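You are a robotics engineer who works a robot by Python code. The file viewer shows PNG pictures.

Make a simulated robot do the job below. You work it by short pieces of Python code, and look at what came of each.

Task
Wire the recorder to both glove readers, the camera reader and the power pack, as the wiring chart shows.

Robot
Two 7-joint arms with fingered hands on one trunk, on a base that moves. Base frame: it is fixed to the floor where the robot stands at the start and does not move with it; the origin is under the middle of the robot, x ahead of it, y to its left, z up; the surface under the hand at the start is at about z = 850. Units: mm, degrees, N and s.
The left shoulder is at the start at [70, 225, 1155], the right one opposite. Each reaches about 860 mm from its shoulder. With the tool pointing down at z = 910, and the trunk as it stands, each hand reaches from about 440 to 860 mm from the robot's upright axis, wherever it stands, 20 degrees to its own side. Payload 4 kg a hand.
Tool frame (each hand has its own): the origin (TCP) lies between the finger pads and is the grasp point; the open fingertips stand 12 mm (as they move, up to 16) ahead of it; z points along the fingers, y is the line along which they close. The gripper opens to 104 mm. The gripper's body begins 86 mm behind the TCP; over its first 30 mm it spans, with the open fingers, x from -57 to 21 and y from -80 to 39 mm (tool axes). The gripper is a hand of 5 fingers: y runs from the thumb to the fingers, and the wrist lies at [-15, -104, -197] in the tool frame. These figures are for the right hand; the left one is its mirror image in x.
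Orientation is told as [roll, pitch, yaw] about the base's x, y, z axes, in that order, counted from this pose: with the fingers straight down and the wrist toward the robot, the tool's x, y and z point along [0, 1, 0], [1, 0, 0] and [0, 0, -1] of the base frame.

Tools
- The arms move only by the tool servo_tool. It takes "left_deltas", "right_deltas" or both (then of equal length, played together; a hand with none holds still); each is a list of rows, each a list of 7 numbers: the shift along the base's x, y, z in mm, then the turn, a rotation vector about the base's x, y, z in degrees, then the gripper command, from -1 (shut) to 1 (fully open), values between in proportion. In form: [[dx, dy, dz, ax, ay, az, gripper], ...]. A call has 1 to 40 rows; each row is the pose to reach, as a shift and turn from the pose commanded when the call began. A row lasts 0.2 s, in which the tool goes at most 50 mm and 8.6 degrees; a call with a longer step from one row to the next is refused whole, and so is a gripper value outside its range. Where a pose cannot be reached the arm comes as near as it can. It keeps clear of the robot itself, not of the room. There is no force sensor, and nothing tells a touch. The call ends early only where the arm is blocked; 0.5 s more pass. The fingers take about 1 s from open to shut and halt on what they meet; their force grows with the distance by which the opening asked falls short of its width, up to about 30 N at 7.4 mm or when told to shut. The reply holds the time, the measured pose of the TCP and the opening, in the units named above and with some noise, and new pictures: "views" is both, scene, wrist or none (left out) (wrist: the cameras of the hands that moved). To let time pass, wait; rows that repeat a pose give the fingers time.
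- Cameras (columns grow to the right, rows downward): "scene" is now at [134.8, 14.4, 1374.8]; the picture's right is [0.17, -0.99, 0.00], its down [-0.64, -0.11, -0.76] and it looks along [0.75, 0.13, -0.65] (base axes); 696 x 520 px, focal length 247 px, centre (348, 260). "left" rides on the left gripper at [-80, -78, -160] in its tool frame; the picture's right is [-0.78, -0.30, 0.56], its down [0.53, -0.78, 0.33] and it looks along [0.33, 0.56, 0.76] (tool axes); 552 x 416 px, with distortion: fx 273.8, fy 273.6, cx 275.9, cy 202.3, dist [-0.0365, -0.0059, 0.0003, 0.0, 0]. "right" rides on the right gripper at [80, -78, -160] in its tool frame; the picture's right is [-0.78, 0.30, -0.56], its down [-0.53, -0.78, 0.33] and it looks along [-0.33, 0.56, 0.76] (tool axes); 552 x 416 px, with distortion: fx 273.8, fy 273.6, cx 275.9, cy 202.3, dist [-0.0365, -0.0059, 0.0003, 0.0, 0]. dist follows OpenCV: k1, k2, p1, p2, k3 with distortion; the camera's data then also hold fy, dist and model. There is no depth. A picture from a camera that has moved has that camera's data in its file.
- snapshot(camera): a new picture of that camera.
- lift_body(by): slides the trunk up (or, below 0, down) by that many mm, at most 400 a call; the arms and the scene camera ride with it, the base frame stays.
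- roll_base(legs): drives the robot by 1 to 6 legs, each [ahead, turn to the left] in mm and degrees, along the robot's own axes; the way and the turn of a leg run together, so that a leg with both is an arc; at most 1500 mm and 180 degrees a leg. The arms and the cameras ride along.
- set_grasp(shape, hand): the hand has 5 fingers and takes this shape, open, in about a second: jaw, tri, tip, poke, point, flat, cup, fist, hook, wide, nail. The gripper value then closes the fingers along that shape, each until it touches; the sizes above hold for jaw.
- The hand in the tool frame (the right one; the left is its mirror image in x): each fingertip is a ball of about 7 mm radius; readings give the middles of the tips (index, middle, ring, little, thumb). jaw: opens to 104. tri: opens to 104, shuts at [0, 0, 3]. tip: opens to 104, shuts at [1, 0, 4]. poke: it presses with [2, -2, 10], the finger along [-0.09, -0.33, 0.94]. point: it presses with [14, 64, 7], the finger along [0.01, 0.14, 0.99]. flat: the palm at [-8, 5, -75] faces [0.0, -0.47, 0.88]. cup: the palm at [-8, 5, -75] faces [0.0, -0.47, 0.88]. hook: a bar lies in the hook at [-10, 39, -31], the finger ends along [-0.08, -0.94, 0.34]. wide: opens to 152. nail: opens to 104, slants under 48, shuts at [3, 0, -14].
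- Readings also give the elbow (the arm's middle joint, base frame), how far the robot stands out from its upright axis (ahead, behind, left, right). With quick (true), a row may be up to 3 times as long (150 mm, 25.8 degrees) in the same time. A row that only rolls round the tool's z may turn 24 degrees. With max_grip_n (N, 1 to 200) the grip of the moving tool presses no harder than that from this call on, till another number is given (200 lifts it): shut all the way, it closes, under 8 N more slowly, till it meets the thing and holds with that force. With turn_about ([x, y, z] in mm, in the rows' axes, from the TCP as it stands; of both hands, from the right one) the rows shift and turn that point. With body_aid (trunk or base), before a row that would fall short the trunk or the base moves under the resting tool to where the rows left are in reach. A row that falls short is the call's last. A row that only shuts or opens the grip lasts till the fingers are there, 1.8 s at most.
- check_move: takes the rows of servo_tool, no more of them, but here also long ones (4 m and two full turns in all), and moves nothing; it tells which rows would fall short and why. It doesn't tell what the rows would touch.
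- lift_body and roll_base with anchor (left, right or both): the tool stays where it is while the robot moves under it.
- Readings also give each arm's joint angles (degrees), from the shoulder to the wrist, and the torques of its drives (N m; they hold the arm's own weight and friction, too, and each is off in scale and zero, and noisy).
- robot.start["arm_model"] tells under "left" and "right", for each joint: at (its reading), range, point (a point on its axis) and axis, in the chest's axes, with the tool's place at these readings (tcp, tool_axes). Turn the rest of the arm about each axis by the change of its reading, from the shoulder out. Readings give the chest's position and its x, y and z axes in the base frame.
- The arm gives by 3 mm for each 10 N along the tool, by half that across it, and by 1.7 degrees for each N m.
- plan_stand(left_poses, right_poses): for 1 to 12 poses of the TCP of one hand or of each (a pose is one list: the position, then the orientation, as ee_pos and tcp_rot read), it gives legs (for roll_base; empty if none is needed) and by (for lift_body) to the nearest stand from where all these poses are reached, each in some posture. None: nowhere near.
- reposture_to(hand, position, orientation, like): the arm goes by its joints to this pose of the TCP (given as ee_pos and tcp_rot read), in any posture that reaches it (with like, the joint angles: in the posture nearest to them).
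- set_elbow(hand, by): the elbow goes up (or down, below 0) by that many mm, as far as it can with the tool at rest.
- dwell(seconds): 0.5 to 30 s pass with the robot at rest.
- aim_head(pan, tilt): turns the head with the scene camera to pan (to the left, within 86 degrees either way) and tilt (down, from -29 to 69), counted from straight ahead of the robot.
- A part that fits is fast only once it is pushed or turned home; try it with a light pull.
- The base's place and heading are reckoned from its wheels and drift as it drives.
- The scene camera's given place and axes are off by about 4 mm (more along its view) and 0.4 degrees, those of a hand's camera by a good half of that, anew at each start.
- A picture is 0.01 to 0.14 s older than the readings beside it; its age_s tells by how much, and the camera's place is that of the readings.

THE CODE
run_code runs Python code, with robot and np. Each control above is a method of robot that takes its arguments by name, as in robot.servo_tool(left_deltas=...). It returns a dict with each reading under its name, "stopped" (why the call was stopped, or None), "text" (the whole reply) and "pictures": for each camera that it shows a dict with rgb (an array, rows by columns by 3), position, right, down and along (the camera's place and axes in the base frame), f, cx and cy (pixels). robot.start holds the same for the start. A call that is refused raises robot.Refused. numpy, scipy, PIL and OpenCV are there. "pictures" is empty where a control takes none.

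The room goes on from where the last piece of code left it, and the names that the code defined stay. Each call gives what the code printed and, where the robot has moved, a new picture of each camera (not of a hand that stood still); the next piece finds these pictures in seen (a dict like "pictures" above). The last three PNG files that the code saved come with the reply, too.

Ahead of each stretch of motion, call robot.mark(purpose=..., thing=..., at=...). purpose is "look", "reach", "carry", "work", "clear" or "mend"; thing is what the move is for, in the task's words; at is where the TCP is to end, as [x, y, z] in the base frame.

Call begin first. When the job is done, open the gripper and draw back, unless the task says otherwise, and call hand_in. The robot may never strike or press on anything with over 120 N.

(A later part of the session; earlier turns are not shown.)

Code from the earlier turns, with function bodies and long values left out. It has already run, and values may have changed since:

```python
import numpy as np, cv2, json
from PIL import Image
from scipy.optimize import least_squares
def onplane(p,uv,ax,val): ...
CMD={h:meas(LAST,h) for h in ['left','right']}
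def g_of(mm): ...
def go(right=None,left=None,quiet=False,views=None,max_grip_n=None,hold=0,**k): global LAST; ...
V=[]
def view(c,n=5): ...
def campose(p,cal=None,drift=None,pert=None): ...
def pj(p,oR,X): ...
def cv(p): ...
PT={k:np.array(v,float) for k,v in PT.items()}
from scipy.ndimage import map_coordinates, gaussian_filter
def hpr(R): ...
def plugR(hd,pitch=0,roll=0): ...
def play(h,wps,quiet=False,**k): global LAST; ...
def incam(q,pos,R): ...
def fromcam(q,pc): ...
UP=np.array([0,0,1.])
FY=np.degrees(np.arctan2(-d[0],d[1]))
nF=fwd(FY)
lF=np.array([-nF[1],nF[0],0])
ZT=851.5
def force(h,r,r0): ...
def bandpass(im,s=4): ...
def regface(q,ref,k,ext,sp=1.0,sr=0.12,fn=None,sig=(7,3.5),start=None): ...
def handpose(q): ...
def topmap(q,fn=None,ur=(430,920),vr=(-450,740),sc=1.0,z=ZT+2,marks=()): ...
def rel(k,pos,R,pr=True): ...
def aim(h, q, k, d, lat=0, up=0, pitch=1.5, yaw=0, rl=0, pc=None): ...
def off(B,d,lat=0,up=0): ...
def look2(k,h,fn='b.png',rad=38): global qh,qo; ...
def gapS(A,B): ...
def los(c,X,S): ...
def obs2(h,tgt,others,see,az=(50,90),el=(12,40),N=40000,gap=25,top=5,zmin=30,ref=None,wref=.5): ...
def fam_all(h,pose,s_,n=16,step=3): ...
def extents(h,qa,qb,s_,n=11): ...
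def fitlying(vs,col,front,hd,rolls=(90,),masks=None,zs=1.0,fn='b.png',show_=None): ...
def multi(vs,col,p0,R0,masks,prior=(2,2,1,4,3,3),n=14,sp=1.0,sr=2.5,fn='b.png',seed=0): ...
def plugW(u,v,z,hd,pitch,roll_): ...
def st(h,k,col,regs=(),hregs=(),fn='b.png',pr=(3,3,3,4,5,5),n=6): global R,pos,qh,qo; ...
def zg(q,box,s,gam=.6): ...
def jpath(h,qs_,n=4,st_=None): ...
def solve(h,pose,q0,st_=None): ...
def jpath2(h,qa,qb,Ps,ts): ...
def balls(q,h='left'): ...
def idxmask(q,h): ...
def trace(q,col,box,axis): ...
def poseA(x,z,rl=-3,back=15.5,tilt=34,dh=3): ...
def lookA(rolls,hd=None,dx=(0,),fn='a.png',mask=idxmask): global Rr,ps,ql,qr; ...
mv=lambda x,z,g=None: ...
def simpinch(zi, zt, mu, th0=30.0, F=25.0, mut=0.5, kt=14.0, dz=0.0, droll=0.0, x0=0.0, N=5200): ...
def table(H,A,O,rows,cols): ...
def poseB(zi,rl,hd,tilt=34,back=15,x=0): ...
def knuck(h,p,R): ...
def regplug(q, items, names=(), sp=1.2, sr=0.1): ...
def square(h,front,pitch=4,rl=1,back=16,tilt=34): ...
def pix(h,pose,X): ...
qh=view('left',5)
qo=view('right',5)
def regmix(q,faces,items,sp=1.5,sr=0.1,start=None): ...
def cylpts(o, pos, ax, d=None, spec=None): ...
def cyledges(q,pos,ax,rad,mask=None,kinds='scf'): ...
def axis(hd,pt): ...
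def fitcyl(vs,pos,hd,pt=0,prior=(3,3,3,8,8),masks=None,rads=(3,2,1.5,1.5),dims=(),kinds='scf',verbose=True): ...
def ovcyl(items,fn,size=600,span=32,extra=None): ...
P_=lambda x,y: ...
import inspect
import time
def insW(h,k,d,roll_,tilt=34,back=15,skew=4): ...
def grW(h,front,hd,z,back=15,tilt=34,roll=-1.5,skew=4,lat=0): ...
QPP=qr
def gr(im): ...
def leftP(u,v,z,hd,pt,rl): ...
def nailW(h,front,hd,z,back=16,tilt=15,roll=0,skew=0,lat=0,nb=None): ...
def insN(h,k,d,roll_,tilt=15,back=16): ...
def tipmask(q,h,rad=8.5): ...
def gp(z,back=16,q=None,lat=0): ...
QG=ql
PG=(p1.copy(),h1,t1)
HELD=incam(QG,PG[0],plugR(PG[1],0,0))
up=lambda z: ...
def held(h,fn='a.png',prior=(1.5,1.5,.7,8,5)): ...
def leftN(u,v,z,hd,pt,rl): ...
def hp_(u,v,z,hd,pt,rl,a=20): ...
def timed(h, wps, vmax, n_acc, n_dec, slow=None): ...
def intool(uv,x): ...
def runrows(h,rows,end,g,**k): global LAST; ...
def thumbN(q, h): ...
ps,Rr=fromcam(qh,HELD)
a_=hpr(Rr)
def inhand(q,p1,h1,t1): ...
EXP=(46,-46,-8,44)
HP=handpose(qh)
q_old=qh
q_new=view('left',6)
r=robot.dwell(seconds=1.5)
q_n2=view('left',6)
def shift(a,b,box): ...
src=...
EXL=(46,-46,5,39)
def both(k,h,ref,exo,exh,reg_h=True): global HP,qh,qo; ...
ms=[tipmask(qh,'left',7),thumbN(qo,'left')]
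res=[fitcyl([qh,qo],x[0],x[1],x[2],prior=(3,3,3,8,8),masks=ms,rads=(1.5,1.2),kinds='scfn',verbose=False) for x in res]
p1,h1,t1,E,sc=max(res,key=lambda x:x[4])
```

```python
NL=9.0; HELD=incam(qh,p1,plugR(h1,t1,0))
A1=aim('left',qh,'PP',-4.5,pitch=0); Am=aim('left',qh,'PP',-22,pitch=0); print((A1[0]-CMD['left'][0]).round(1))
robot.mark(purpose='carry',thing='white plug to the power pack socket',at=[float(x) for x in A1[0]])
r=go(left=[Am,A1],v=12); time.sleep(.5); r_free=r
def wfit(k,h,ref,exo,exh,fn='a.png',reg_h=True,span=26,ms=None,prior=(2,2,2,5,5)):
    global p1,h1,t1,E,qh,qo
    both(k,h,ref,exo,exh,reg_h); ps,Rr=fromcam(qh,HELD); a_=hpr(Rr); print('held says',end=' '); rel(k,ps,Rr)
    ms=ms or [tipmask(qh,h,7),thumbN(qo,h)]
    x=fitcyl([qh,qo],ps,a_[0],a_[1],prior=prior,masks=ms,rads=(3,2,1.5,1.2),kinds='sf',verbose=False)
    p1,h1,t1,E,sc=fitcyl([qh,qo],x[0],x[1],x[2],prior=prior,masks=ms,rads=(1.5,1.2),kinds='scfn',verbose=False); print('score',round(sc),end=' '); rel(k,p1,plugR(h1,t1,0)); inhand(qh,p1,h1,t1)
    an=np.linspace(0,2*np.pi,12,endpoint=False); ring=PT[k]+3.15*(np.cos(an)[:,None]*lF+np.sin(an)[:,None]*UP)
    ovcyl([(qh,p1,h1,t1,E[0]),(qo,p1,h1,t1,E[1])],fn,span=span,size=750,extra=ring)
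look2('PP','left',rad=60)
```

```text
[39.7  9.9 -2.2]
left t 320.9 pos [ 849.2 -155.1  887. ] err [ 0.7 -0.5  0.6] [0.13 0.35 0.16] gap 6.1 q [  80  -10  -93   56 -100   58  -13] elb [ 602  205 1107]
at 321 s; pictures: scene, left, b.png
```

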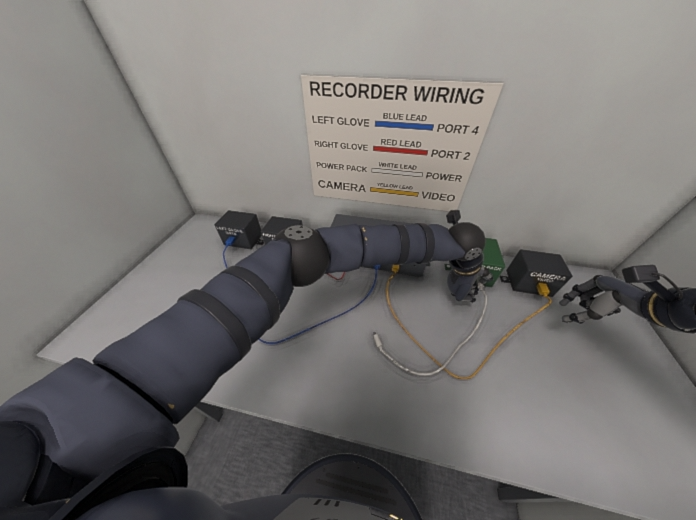

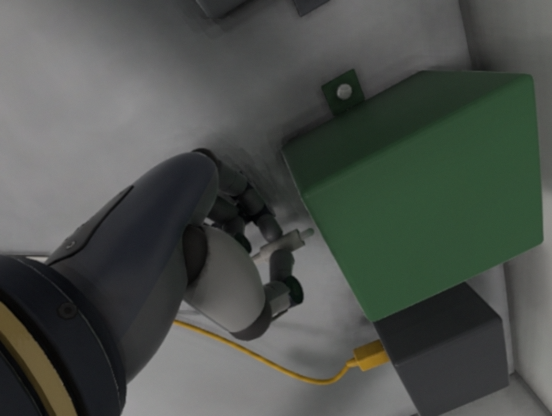

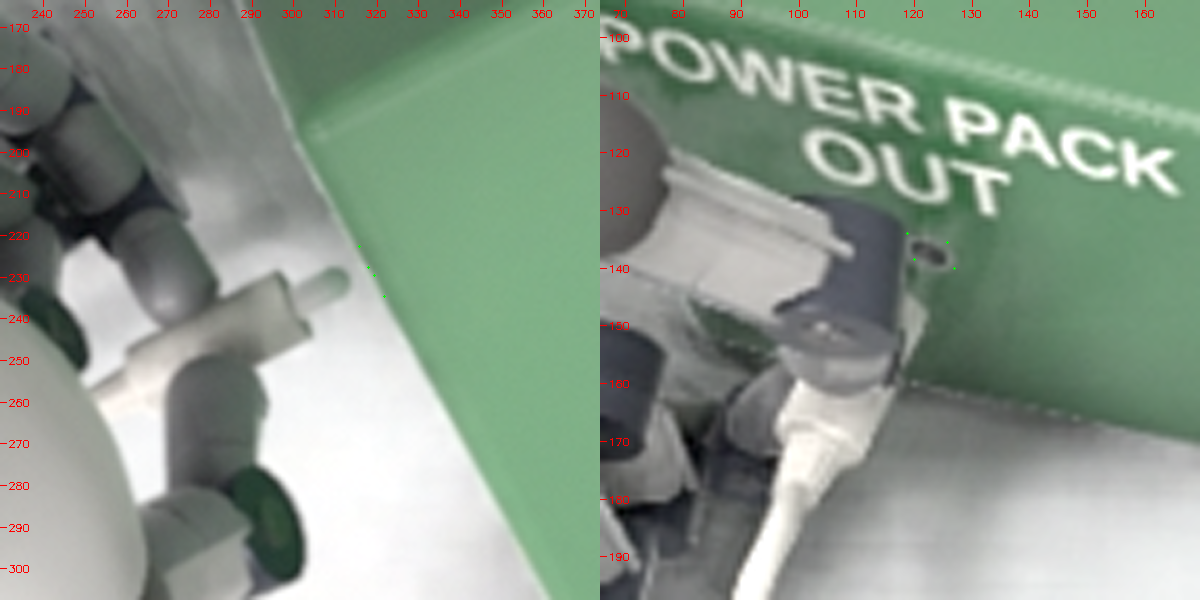

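```python
QLK=V[[i for i,q in enumerate(V) if q['cam']=='left' and 'pert' in q and abs(q['rd']['time']-319.5)<.1][-1]]; print(QLK['pert'].round(2))
def patch(k,dr,lr,z,res=.4):
    a,b=np.meshgrid(np.arange(*dr,res),np.arange(*lr,res)); return PT[k]+a[...,None]*nF+b[...,None]*lF+UP*z
def samp(q,X,oR=None):
    if '_lum' not in q: q['_lum']=q['rgbf'].mean(2)
    return map_coordinates(q['_lum'],pj(q,oR or campose(q),X.reshape(-1,3)).T[::-1],order=1,mode='nearest').reshape(X.shape[:2])
def regpatch(q,ref,Xs,sp=1.5,sr=.1,sig=(8,4),fn=None):
    x=np.zeros(6)
    for s_ in sig:
        Ts=[bandpass(samp(ref,X),s_) for X in Xs]
        f=lambda e:np.concatenate([(bandpass(samp(q,X,campose(q,pert=e-10)),s_)-T)[::3,::3].ravel()*np.sqrt(9*700/T.size) for X,T in zip(Xs,Ts)]+[(e-10)/np.r_[[sp]*3,[sr]*3]])
        x=least_squares(f,x+10,diff_step=np.r_[[.01]*3,[.002]*3],max_nfev=25).x-10
    q['pert']=x; print('pert',x.round(2),'corr',[(bandpass(samp(q,X),sig[-1])*T).mean().round(2) for X,T in zip(Xs,Ts)])
    if fn:
        nm=lambda a:np.clip((a-np.percentile(a,1))/(np.percentile(a,99.5)-np.percentile(a,1))*255,0,255)
        ims=[]
        for X in Xs:
            a_,b_=nm(samp(ref,X)),nm(samp(q,X)); ims.append(cv2.resize(np.hstack([np.dstack([a_]*3),np.dstack([b_]*3),np.dstack([a_,b_,b_])]).astype(np.uint8),(900,300)))
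        Image.fromarray(np.vstack(ims)).save(fn)
tab=onplane(cv(QLK),(403,53),2,ZT+4); F_=np.array([nF,lF,UP]); tb=F_@(tab-PT['PP']); print('screw',tb.round(1))
XS=[patch('PP',(3,45),(28,52),43),patch('PP',(3,40),(-56,-32),43),patch('PP',(tb[0]-14,tb[0]+14),(tb[1]-8,tb[1]+16),tb[2])]
regpatch(qh,QLK,XS,fn='c.png'); regface(qo,QPP,'PP',(8,-46,8,44)); HP=handpose(qh); qh['sgn']=1; qo['sgn']=-1
def wfit2(k,h,fn='a.png',span=26,prior=(2,2,2,5,5),ms=None,start=None):
    global p1,h1,t1,E
    ps,Rr=start or fromcam(qh,HELD); a_=hpr(Rr); print('held says',end=' '); rel(k,ps,Rr)
    ms=ms or [tipmask(qh,h,7),thumbN(qo,h)]
    x=fitcyl([qh,qo],ps,a_[0],a_[1],prior=prior,masks=ms,rads=(3,2,1.5,1.2),kinds='sf',verbose=False)
    p1,h1,t1,E,sc=fitcyl([qh,qo],x[0],x[1],x[2],prior=prior,masks=ms,rads=(1.5,1.2),kinds='scfn',verbose=False); print('score',round(sc),end=' '); rel(k,p1,plugR(h1,t1,0)); inhand(qh,p1,h1,t1)
    an=np.linspace(0,2*np.pi,12,endpoint=False); ring=PT[k]+3.15*(np.cos(an)[:,None]*lF+np.sin(an)[:,None]*UP)
    ovcyl([(qh,p1,h1,t1,E[0]),(qo,p1,h1,t1,E[1])],fn,span=span,size=750,extra=ring)
wfit2('PP','left')
```

```text
[-1.09  0.26  1.2  -0.01 -0.27  0.03]
screw [ 55.2  62.5 -36.5]
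pert [-1.21 -1.15  0.52  0.07 -0.05 -0.05] corr [np.float32(0.98), np.float32(1.0), np.float32(0.98)]
pert [ 0.13 -0.26  1.46 -0.07  0.08  0.  ] corr 0.98 sd [0.44 0.48 0.5  0.09 0.06 0.09]
held says front [-13.48   0.9    1.35] tip [-4.48  0.96  1.3 ] yaw/pitch/roll [0.4 0.3 0.3]
score 50 front [-13.85   0.58   0.92] tip [-4.86  0.41  0.56] yaw/pitch/roll [-1.1  2.3  0. ]
axis in tool [-0.96   0.051  0.275] back 16.2 axis minus tips middle [ 1.4 -0.6  5.1] d 21.4
at 321 s; pictures: c.png, a.png
```

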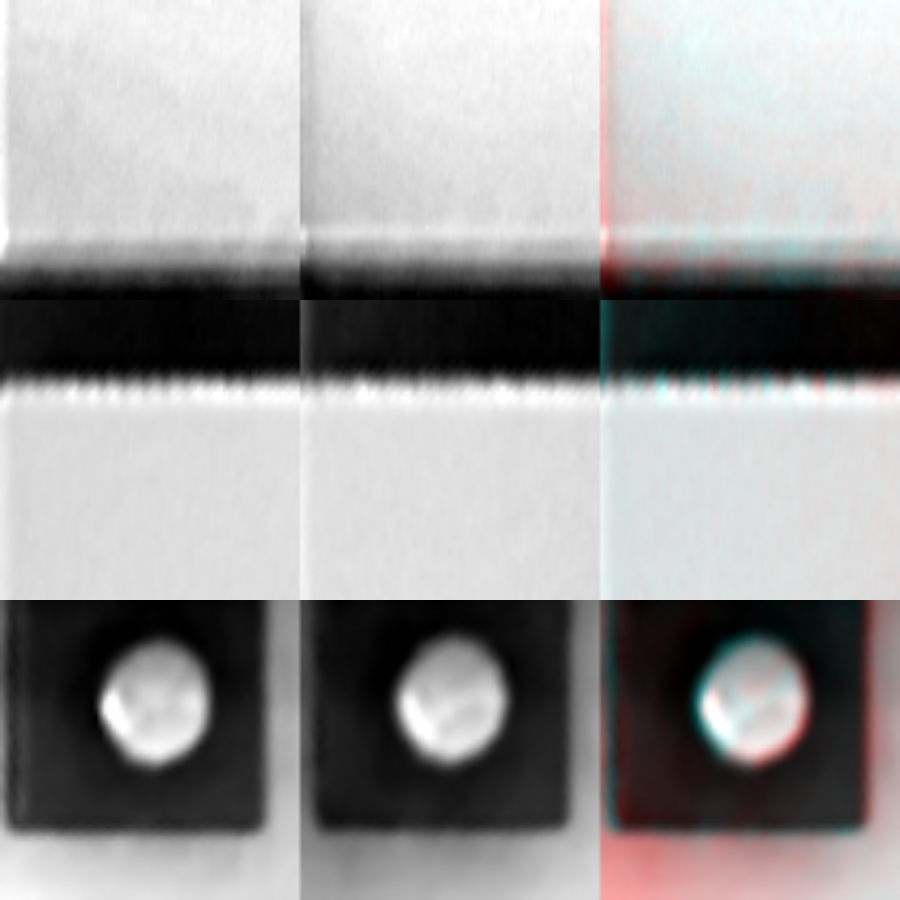

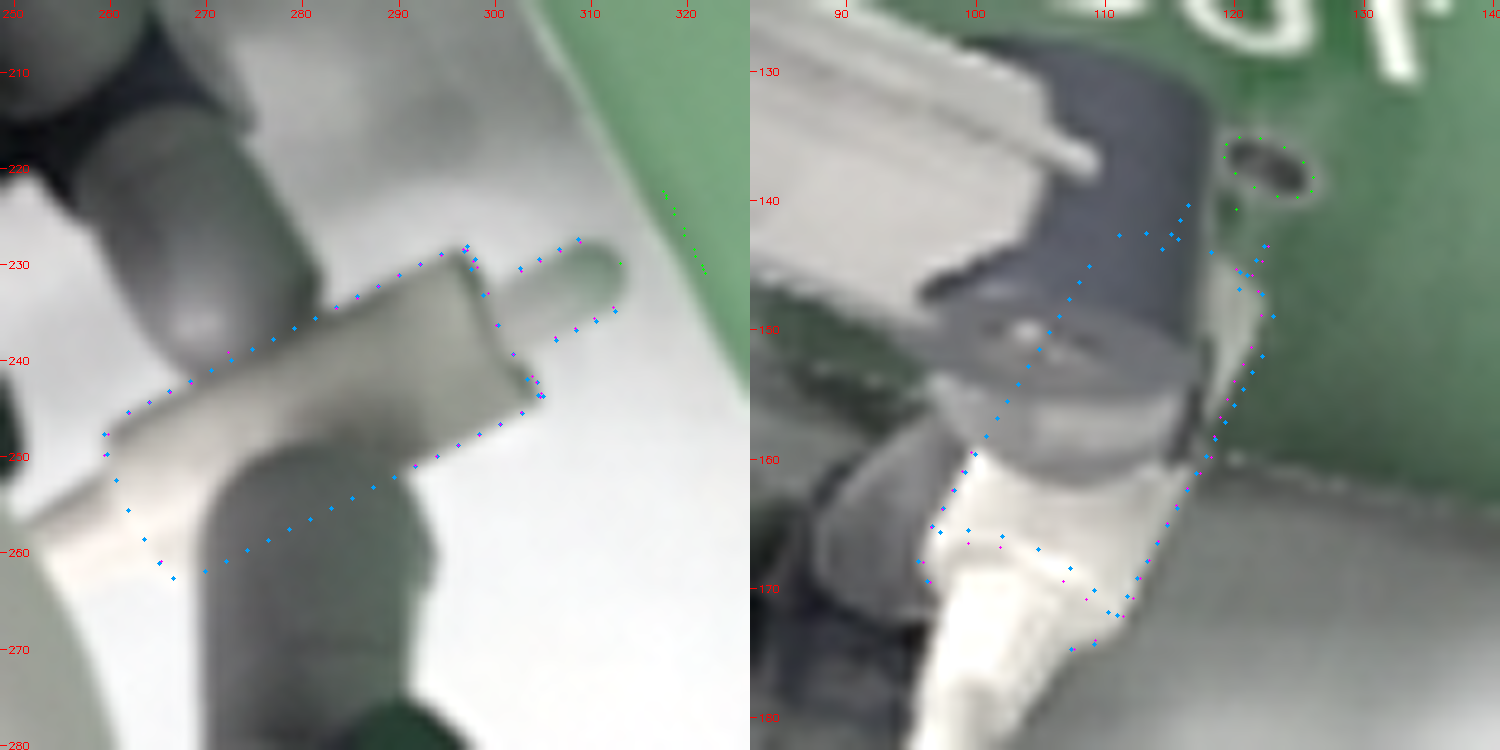

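```python
HELD=incam(qh,p1,plugR(h1,t1,0)); B0=(CMD['left'][0].copy(),CMD['left'][1].copy()); B0=off(B0,0,-.6,-.5)[:2]; QAIM=(qh,qo)
robot.mark(purpose='work',thing='white plug into the power pack socket',at=[float(x) for x in off(B0,14)[0]])
r=play('left',[off(B0,1.5),off(B0,4),off(B0,6.5),off(B0,9),off(B0,10.5)]); print(force('left',r,r_free)); time.sleep(.5)
def pp_look(fn='a.png',start=None):
    global qh,qo,HP
    qh=view('left',6); qo=view('right',6); regpatch(qh,QLK,XS); regface(qo,QPP,'PP',(0,-46,12,44)); HP=handpose(qh); qh['sgn']=1; qo['sgn']=-1
    m=tipmask(qh,'left',7); rgb=qh['rgbf']; m|=cv2.dilate(((rgb[...,1]-rgb[...,0])>18).astype(np.uint8),np.ones((5,5),np.uint8))
    wfit2('PP','left',fn,ms=[m,thumbN(qo,'left')],start=start)
pp_look()
```

```text
left t 322.4 pos [ 856.9 -154.7  886.4] err [-2.1 -0.5  0.5] [0.23 0.35 0.16] gap 5.9 q [ 80 -11 -93  53 -99  58 -16] elb [ 599  200 1106] tips [-3.8, 9.2, -12.6] [-1.3, -12.5, -15.5] tq [20.63, -1.03, 6.45, -0.9, -0.6, -0.87, 0.05]
[ 3.9 -0.9  0. ]
pert [-1.58  0.55  2.5   0.13 -0.25 -0.32] corr [np.float32(0.98), np.float32(0.99), np.float32(0.97)]
pert [ 0.59  0.03  1.67 -0.07  0.17 -0.02] corr 0.962 sd [0.46 0.49 0.53 0.1  0.06 0.1 ]
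held says front [-6.41  0.54  0.66] tip [2.58 0.32 0.32] yaw/pitch/roll [-1.4  2.2  0.2]
score 43 front [-7.45 -0.19  0.11] tip [ 1.52 -0.77 -0.13] yaw/pitch/roll [-3.7  1.5  0. ]
axis in tool [-0.953  0.022  0.302] back 17.0 axis minus tips middle [1.4 0.2 4.5] d 22.0
at 322 s; pictures: scene, left, a.png
```

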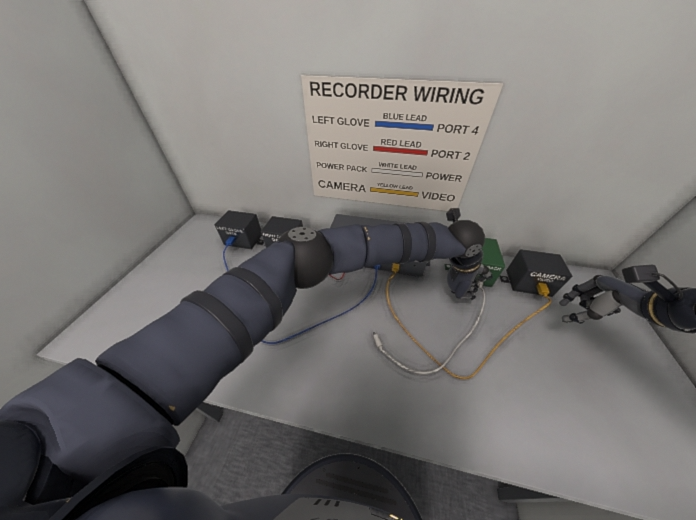

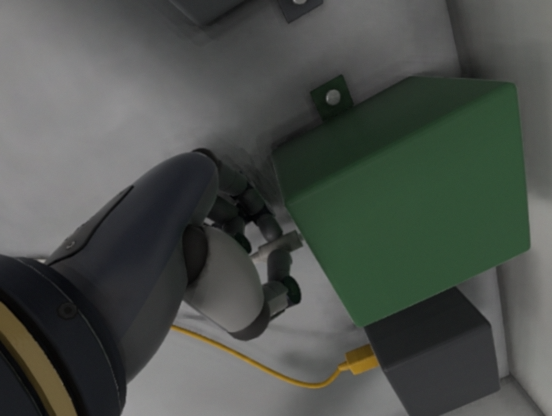

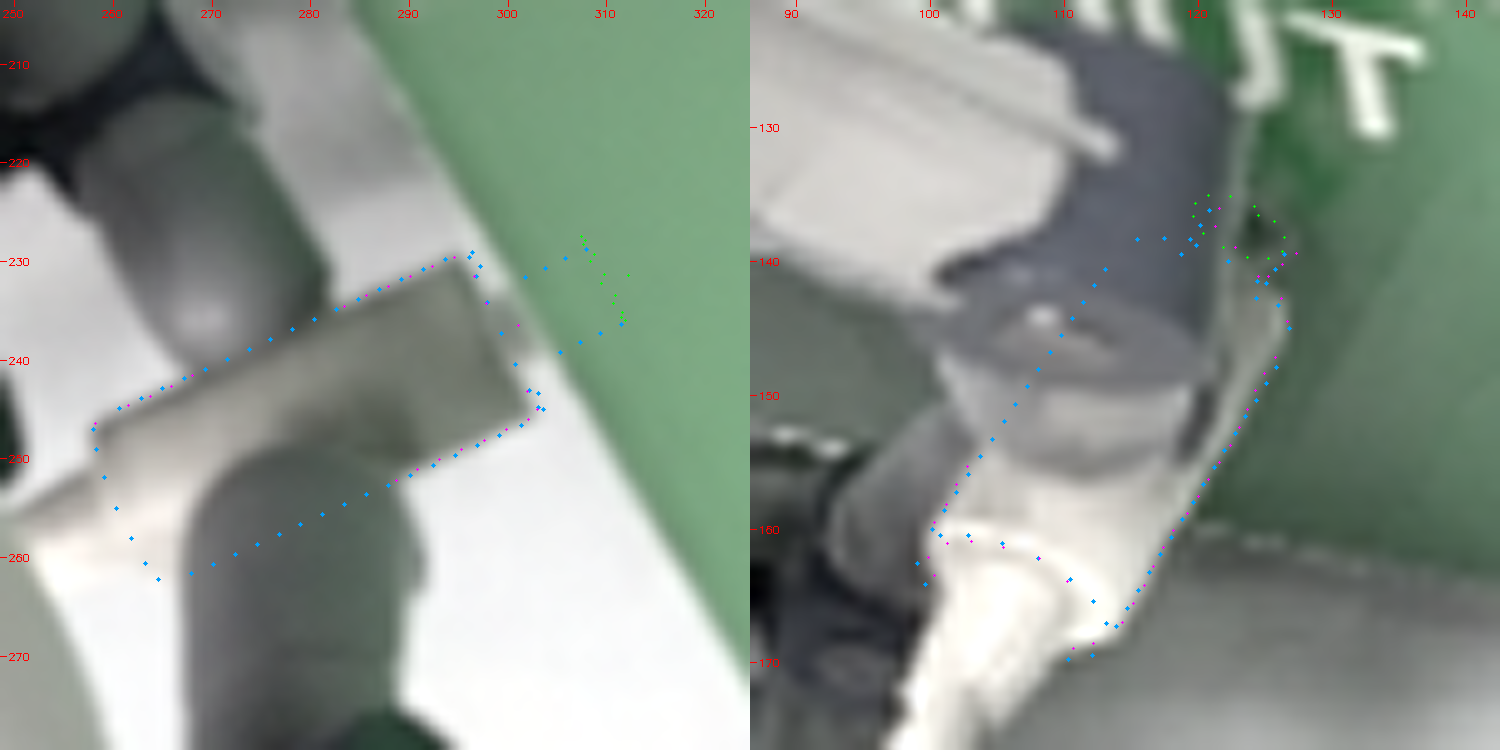

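```python
B1=off(B0,10.5)[:2]
def lead(B,d,k=1.0): return off(B,d,-.2*d*k,.08*d*k)
r=play('left',[lead(B1,2.5),lead(B1,5),lead(B1,7.5),lead(B1,9)],max_grip_n=22); print(force('left',r,r_free)); time.sleep(.5); pp_look(start=(p1+nF*1.5,plugR(h1,t1,0)))
```

```text
left t 323.6 pos [ 864.  -154.7  885.8] err [-4.2  0.4 -0.9] [-0.16  0.13  0.11] gap 5.1 q [ 80 -12 -92  50 -98  58 -18] elb [ 601  189 1109] tips [-3.8, 9.2, -12.6] [-1.9, -10.6, -16.1] tq [23.01, 0.41, 7.21, -2.37, -1.27, -1.8, 0.06]
[ 8.9 -2.4  1.8]
pert [-1.8  -0.89  2.7   0.18 -0.42 -0.61] corr [np.float32(0.97), np.float32(0.99), np.float32(0.94)]
pert [ 0.6  -0.1   1.86 -0.07  0.26 -0.  ] corr 0.891 sd [0.47 0.5  0.53 0.1  0.06 0.1 ]
held says front [-5.95 -0.19  0.11] tip [ 3.02 -0.77 -0.13] yaw/pitch/roll [-3.7  1.5  0. ]
score 30 front [-5.58 -0.6  -0.42] tip [ 3.42 -0.5  -0.41] yaw/pitch/roll [ 0.6 -0.1  0. ]
axis in tool [-0.973  0.045  0.225] back 12.6 axis minus tips middle [1.2 0.2 5.2] d 20.2
at 324 s; pictures: scene, left, a.png
```

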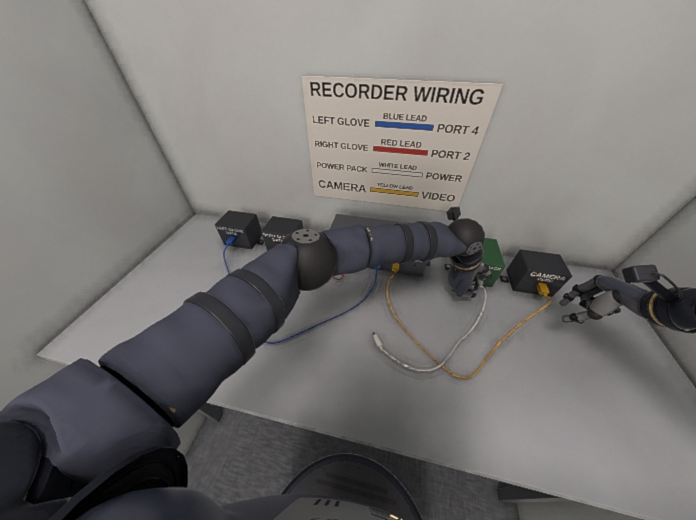

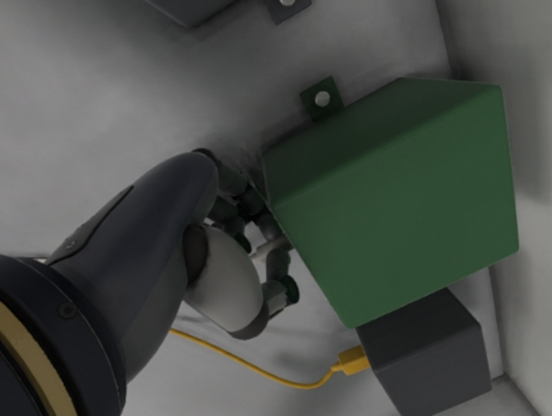

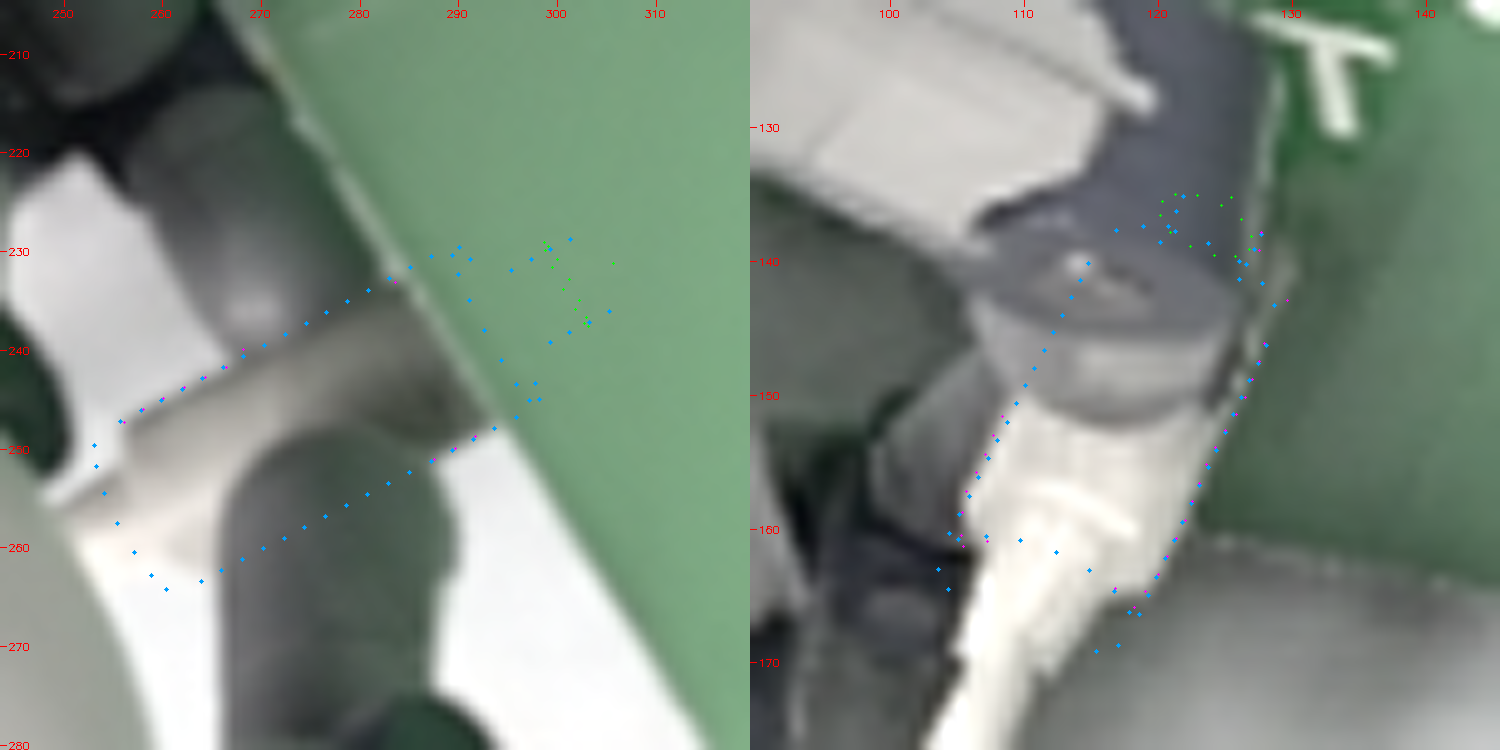

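```python
def pp_refit(ds=(-4,-3,-2,-1,0),fn='a.png'):
    global p1,h1,t1,E
    m=tipmask(qh,'left',7); rgb=qh['rgbf']; m|=cv2.dilate(((rgb[...,1]-rgb[...,0])>18).astype(np.uint8),np.ones((5,5),np.uint8)); ms=[m,thumbN(qo,'left')]
    res=[fitcyl([qh,qo],PT['PP']+nF*d,FY,0,prior=(1.5,.6,.6,4,4),masks=ms,rads=(1.5,1.2,1),kinds='scf',verbose=False) for d in ds]
    for x in res: print(round(x[4]),end=' '); rel('PP',x[0],plugR(x[1],x[2],0))
    p1,h1,t1,E,sc=max(res,key=lambda x:x[4]); inhand(qh,p1,h1,t1); ovcyl([(qh,p1,h1,t1,E[0]),(qo,p1,h1,t1,E[1])],fn,span=26,size=750)
pp_refit()
```

```text
29 front [-3.06 -0.5  -0.42] tip [ 5.93 -0.4  -0.49] yaw/pitch/roll [0.6 0.4 0. ]
31 front [-1.79 -0.59 -0.18] tip [ 7.21 -0.55 -0.12] yaw/pitch/roll [ 0.3 -0.3  0. ]
29 front [-1.5  -0.57 -0.17] tip [ 7.5  -0.51 -0.11] yaw/pitch/roll [ 0.4 -0.4  0. ]
31 front [-1.48 -0.58 -0.11] tip [ 7.52 -0.55  0.02] yaw/pitch/roll [ 0.2 -0.8  0. ]
31 front [-1.44 -0.61 -0.07] tip [ 7.56 -0.59  0.09] yaw/pitch/roll [ 0.1 -1.   0. ]
axis in tool [-0.973  0.038  0.228] back 16.4 axis minus tips middle [1.2 0.1 5.1] d 20.2
at 324 s; pictures: a.png
```

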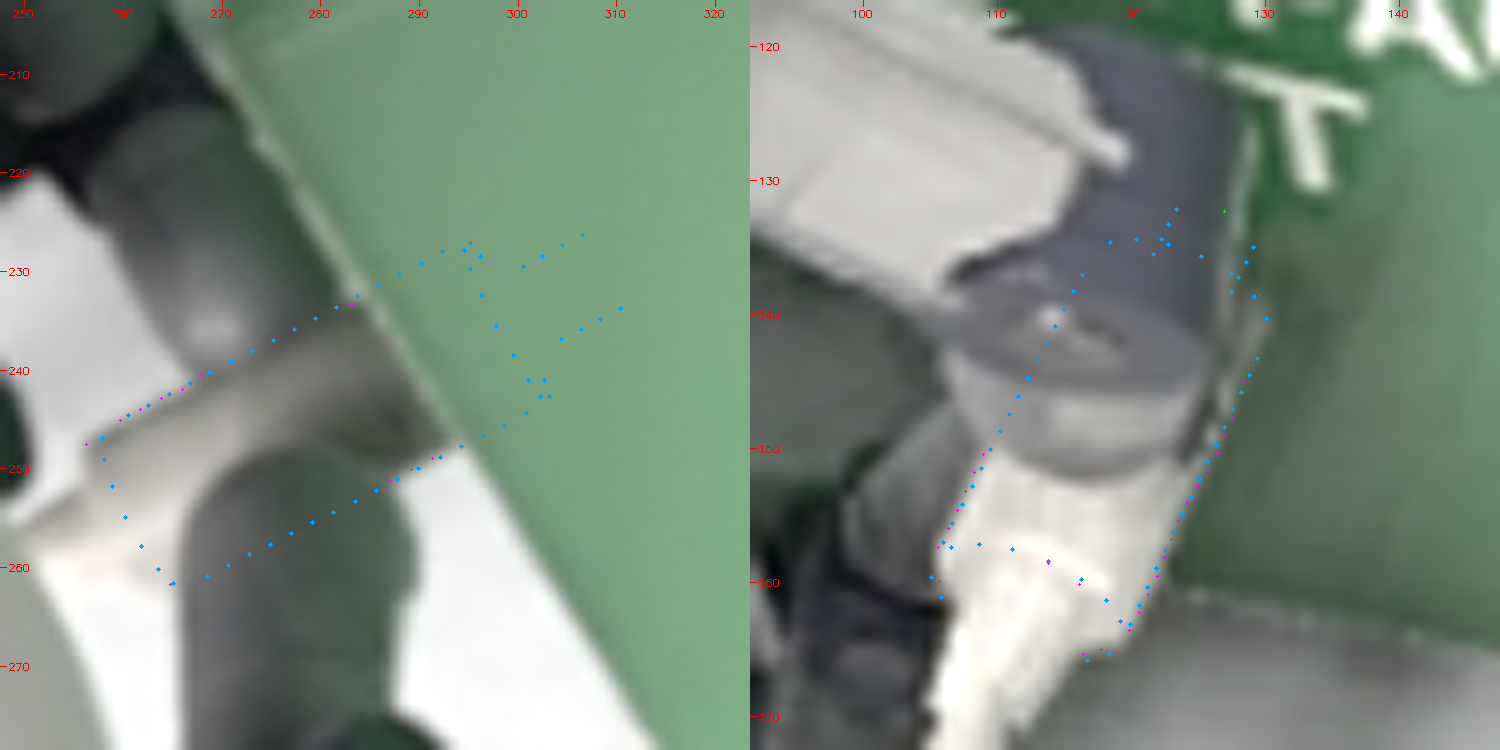

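```python
B2=lead(B1,9)[:2]
r=play('left',[lead(B2,2.5,.7),lead(B2,5,.7),lead(B2,7.5,.7)]); print(force('left',r,r_free)); time.sleep(.4)
def pp_views():
    global qh,qo,HP
    qh=view('left',6); qo=view('right',6); regpatch(qh,QLK,XS[1:]+[patch('PP',(8,45),(28,52),43)]); regface(qo,QPP,'PP',(-8,-46,14,44)); HP=handpose(qh); qh['sgn']=1; qo['sgn']=-1
pp_views(); pp_refit(ds=(-2,-1,0,1))
```

```text
left t 324.6 pos [ 866.1 -155.7  886.1] err [-9.6 -0.3 -1. ] [-0.06  0.29  0.05] gap 5.6 q [ 80 -13 -92  47 -97  58 -20] elb [ 596  186 1103] tips [-2.8, 10.4, -13.3] [-0.4, -11.4, -16.0] tq [26.22, 1.97, 7.62, -4.99, -2.41, -3.29, 0.27]
[18.4 -6.   2. ]
pert [-2.24 -0.67  2.76  0.14 -0.52 -0.87] corr [np.float32(0.98), np.float32(0.93), np.float32(0.98)]
pert [-0.08 -0.32  0.99 -0.07  0.14  0.  ] corr 0.955 sd [0.49 0.5  0.55 0.1  0.06 0.1 ]
28 front [-2.   -0.65 -0.53] tip [ 7.   -0.81 -0.53] yaw/pitch/roll [-1. -0.  0.]
28 front [-2.01 -0.55 -0.64] tip [ 6.99 -0.66 -0.67] yaw/pitch/roll [-0.7  0.2  0. ]
26 front [ 1.09 -0.41 -0.57] tip [10.09 -0.46 -0.52] yaw/pitch/roll [-0.3 -0.4  0. ]
26 front [ 1.14 -0.41 -0.58] tip [10.14 -0.45 -0.56] yaw/pitch/roll [-0.3 -0.1  0. ]
axis in tool [-0.969  0.033  0.245] back 14.8 axis minus tips middle [1.3 0.3 5. ] d 22.1
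at 325 s; pictures: scene, left, a.png
```

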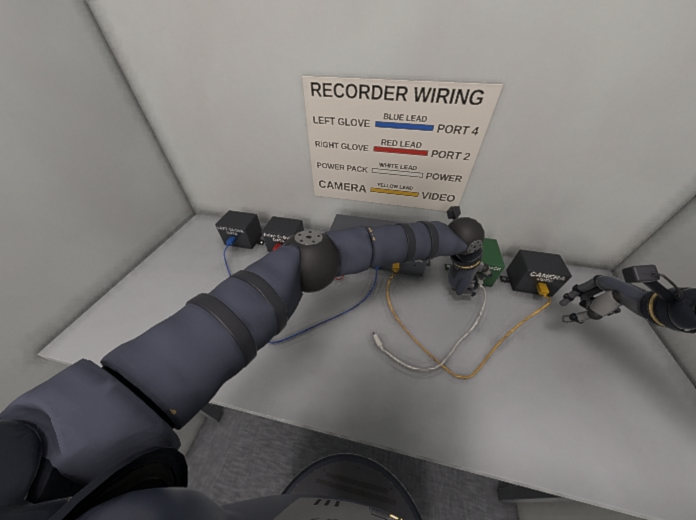

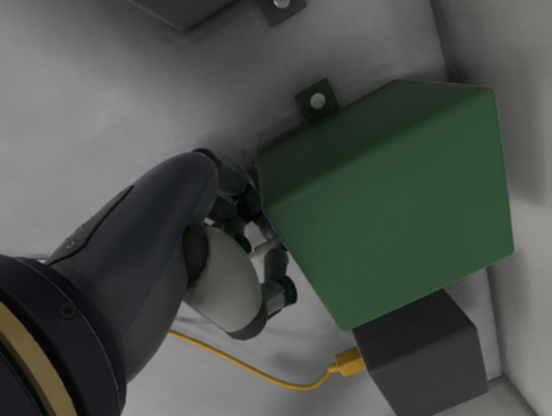

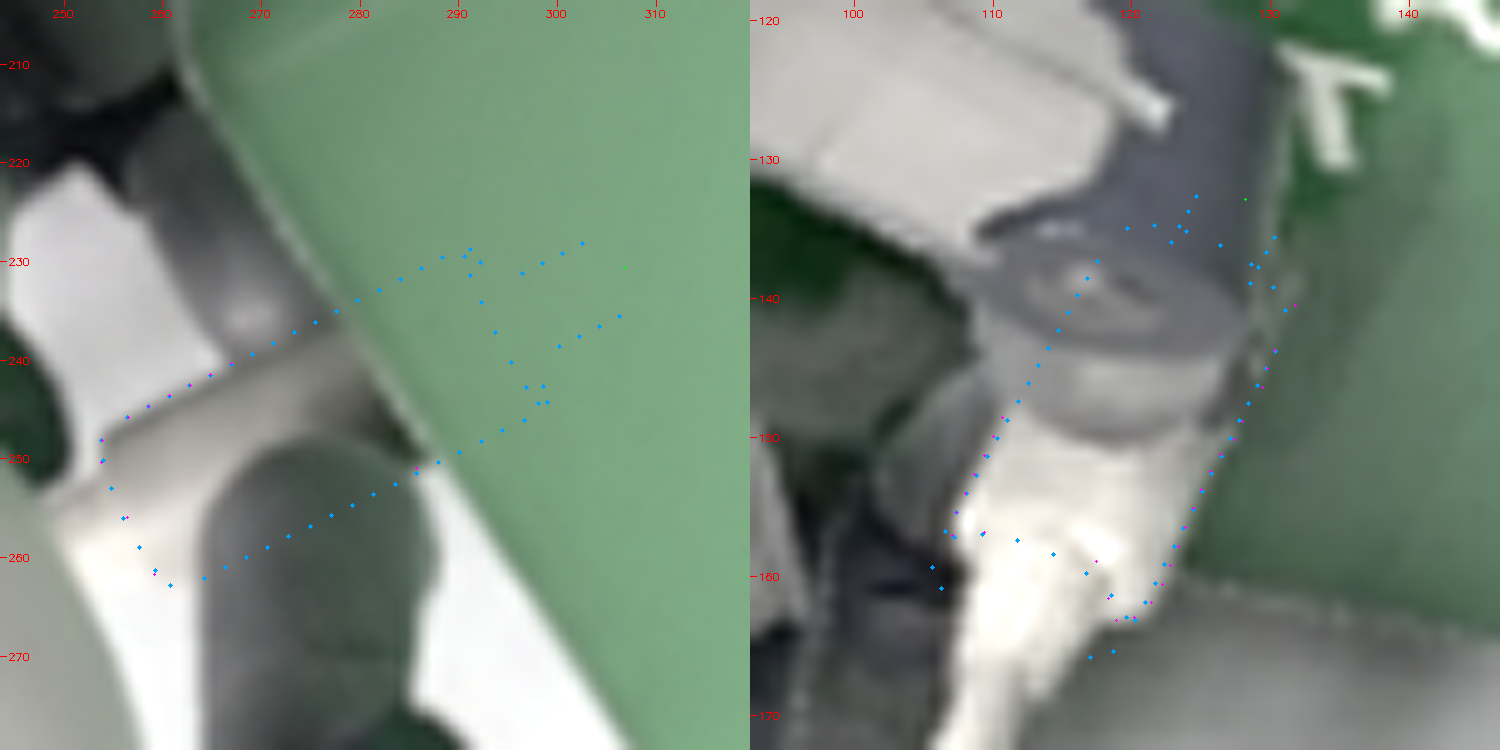

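```python
QPUSH=(qh,qo)
robot.mark(purpose='work',thing='white plug at the power pack: light pull to check it',at=[float(x) for x in off(B0,9.3)[0]])
r=play('left',[off(B0,22,-1.9,.8),off(B0,17,-.8,.3),off(B0,12.5,0,0),off(B0,9.3,.3,-.1)]); print(force('left',r,r_free)); time.sleep(.4)
pp_views(); pp_refit(ds=(-3,-2,-1,0,1))
```

```text
left t 325.7 pos [ 862.9 -154.9  886.5] err [ 5.1 -0.9  0.7] [-0.14 -0.27  0.2 ] gap 3.5 q [ 80 -11 -93  52 -99  58 -16] elb [ 603  200 1105] tips [-2.2, 8.2, -12.8] [-2.5, -12.8, -14.9] tq [17.5, -3.93, 5.43, 2.04, 0.81, 0.7, -0.16]
[-7.1  3.1 -0.2]
pert [-1.69 -0.8   1.75  0.15 -0.39 -0.56] corr [np.float32(0.99), np.float32(0.96), np.float32(0.99)]
pert [-0.11 -0.29  1.31 -0.02  0.14  0.06] corr 0.972 sd [0.48 0.5  0.55 0.1  0.06 0.1 ]
29 front [-1.31 -0.06 -0.06] tip [ 7.67 -0.5  -0.36] yaw/pitch/roll [-2.8  1.9  0. ]
30 front [-1.3  -0.04 -0.05] tip [ 7.69 -0.48 -0.34] yaw/pitch/roll [-2.8  1.8  0. ]
28 front [-1.21 -0.08  0.04] tip [ 7.77 -0.53 -0.21] yaw/pitch/roll [-2.9  1.6  0. ]
28 front [-0.5  -0.09  0.14] tip [ 8.49 -0.55  0.01] yaw/pitch/roll [-2.9  0.8  0. ]
27 front [-0.38 -0.07  0.13] tip [ 8.61 -0.52  0.05] yaw/pitch/roll [-2.9  0.5  0. ]
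axis in tool [-0.954  0.049  0.295] back 17.1 axis minus tips middle [1.4 0.8 4.3] d 21.1
at 326 s; pictures: scene, right, left, a.png
```

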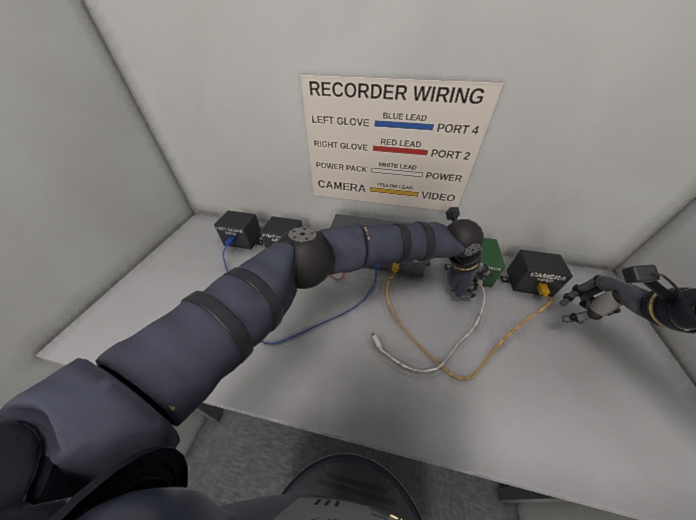

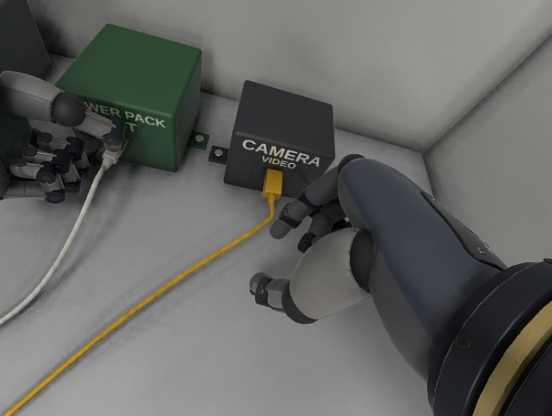

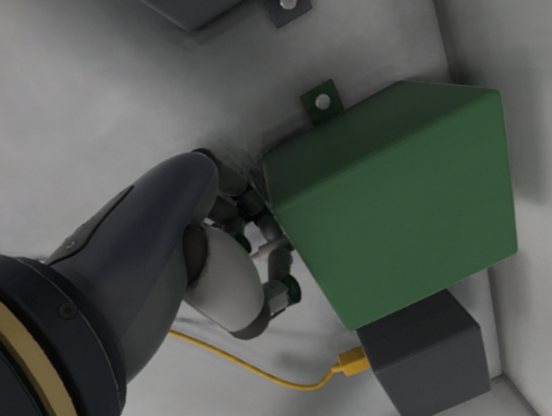

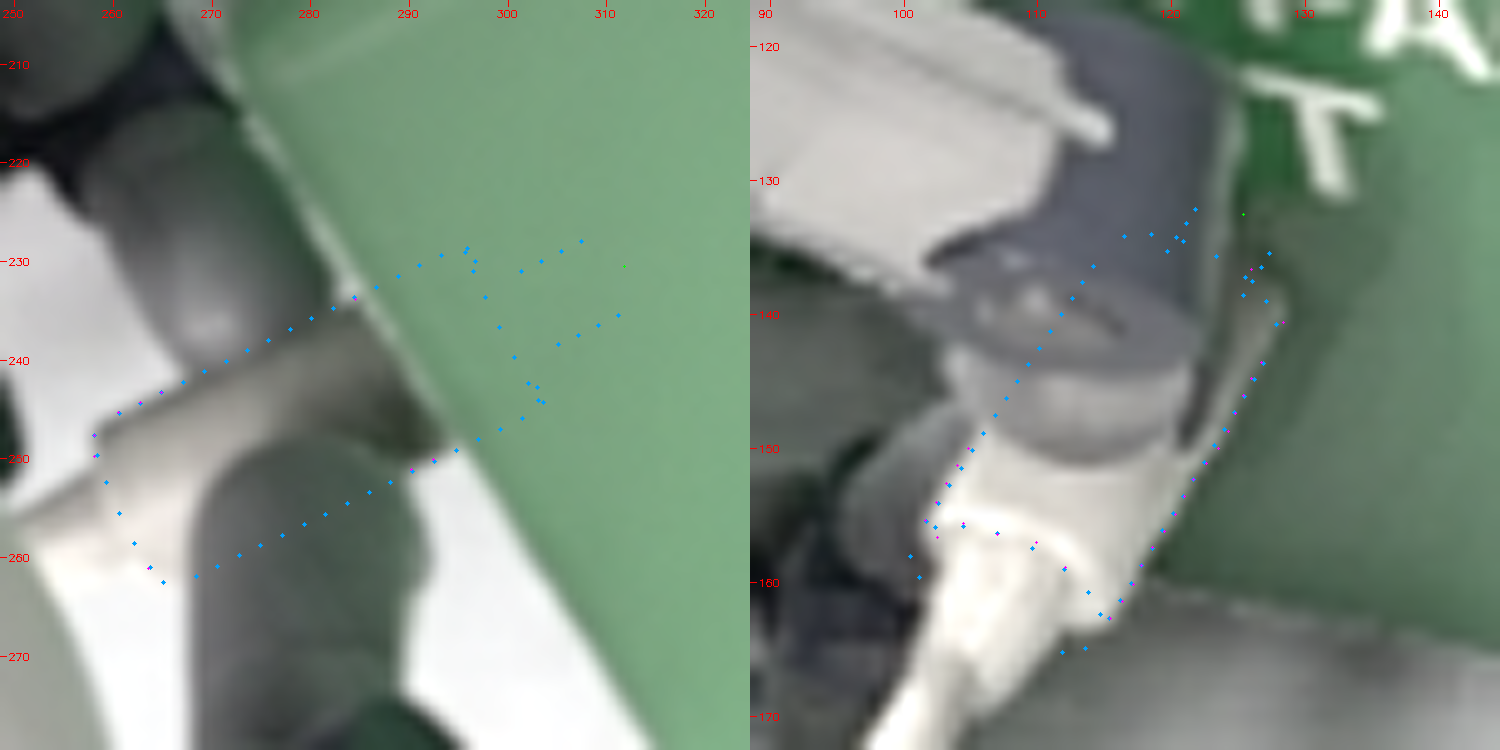

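```python
robot.mark(purpose='work',thing='white plug at the power pack: press home again after the pull check',at=[float(x) for x in off(B0,22)[0]])
r=play('left',[off(B0,14,0,0),off(B0,18,-.8,.3),off(B0,22.5,-1.6,.6),off(B0,22.5,-1.6,.6),off(B0,18,-.8,.3),off(B0,14,0,0)]); print(force('left',r,r_free))
robot.mark(purpose='clear',thing='white plug at the power pack',at=[float(x) for x in CMD['left'][0]])
r=play('left',[(CMD['left'][0],CMD['left'][1],g_of(24))]); time.sleep(.4)
pp_views(); pp_refit(ds=(-2,-1,0,1))
qs=view('scene',8); topmap(qs,'b.png',ur=(540,760),vr=(-200,120),sc=3)
```

```text
left t 327.4 pos [ 864.6 -153.8  885.7] err [ 2.1  0.  -0.2] [-0.05 -0.11  0.04] gap 4.0 q [ 80 -12 -93  51 -98  58 -18] elb [ 598  196 1106] tips [-2.2, 8.2, -12.8] [-2.4, -11.3, -14.4] tq [18.51, -1.92, 5.91, 0.65, 0.19, 0.04, -0.1]
[-2.1  1.5 -0.4]
left t 328.9 pos [ 863.1 -153.1  886.1] err [0.6 0.7 0.2] [-0.05 -0.06 -0.05] gap 24.2 q [ 80 -11 -93  52 -98  58 -17] elb [ 602  199 1104] tips [-2.4, 19.9, -13.6] [-1.5, -19.8, -15.1] tq [18.93, -2.43, 5.88, 0.17, -0.03, -0.36, -0.07]
pert [-1.96 -0.23  1.14  0.14 -0.37 -0.6 ] corr [np.float32(0.99), np.float32(0.95), np.float32(0.99)]
pert [ 0.26  0.03  1.26 -0.07  0.21 -0.01] corr 0.94 sd [0.47 0.5  0.56 0.1  0.06 0.1 ]
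46 front [-1.   -0.29 -0.29] tip [ 7.99 -0.66 -0.38] yaw/pitch/roll [-2.3  0.6  0. ]
46 front [-0.97 -0.29 -0.29] tip [ 8.02 -0.65 -0.38] yaw/pitch/roll [-2.3  0.5  0. ]
46 front [-0.68 -0.31 -0.15] tip [ 8.32 -0.68 -0.15] yaw/pitch/roll [-2.3 -0.   0. ]
44 front [ 0.06 -0.32  0.06] tip [ 9.05 -0.68  0.18] yaw/pitch/roll [-2.3 -0.8  0. ]
axis in tool [-0.961  0.032  0.274] back 18.7 axis minus tips middle [ 1.6 -2.   6. ] d 39.7
at 329 s; pictures: scene, left, a.png, b.png
```

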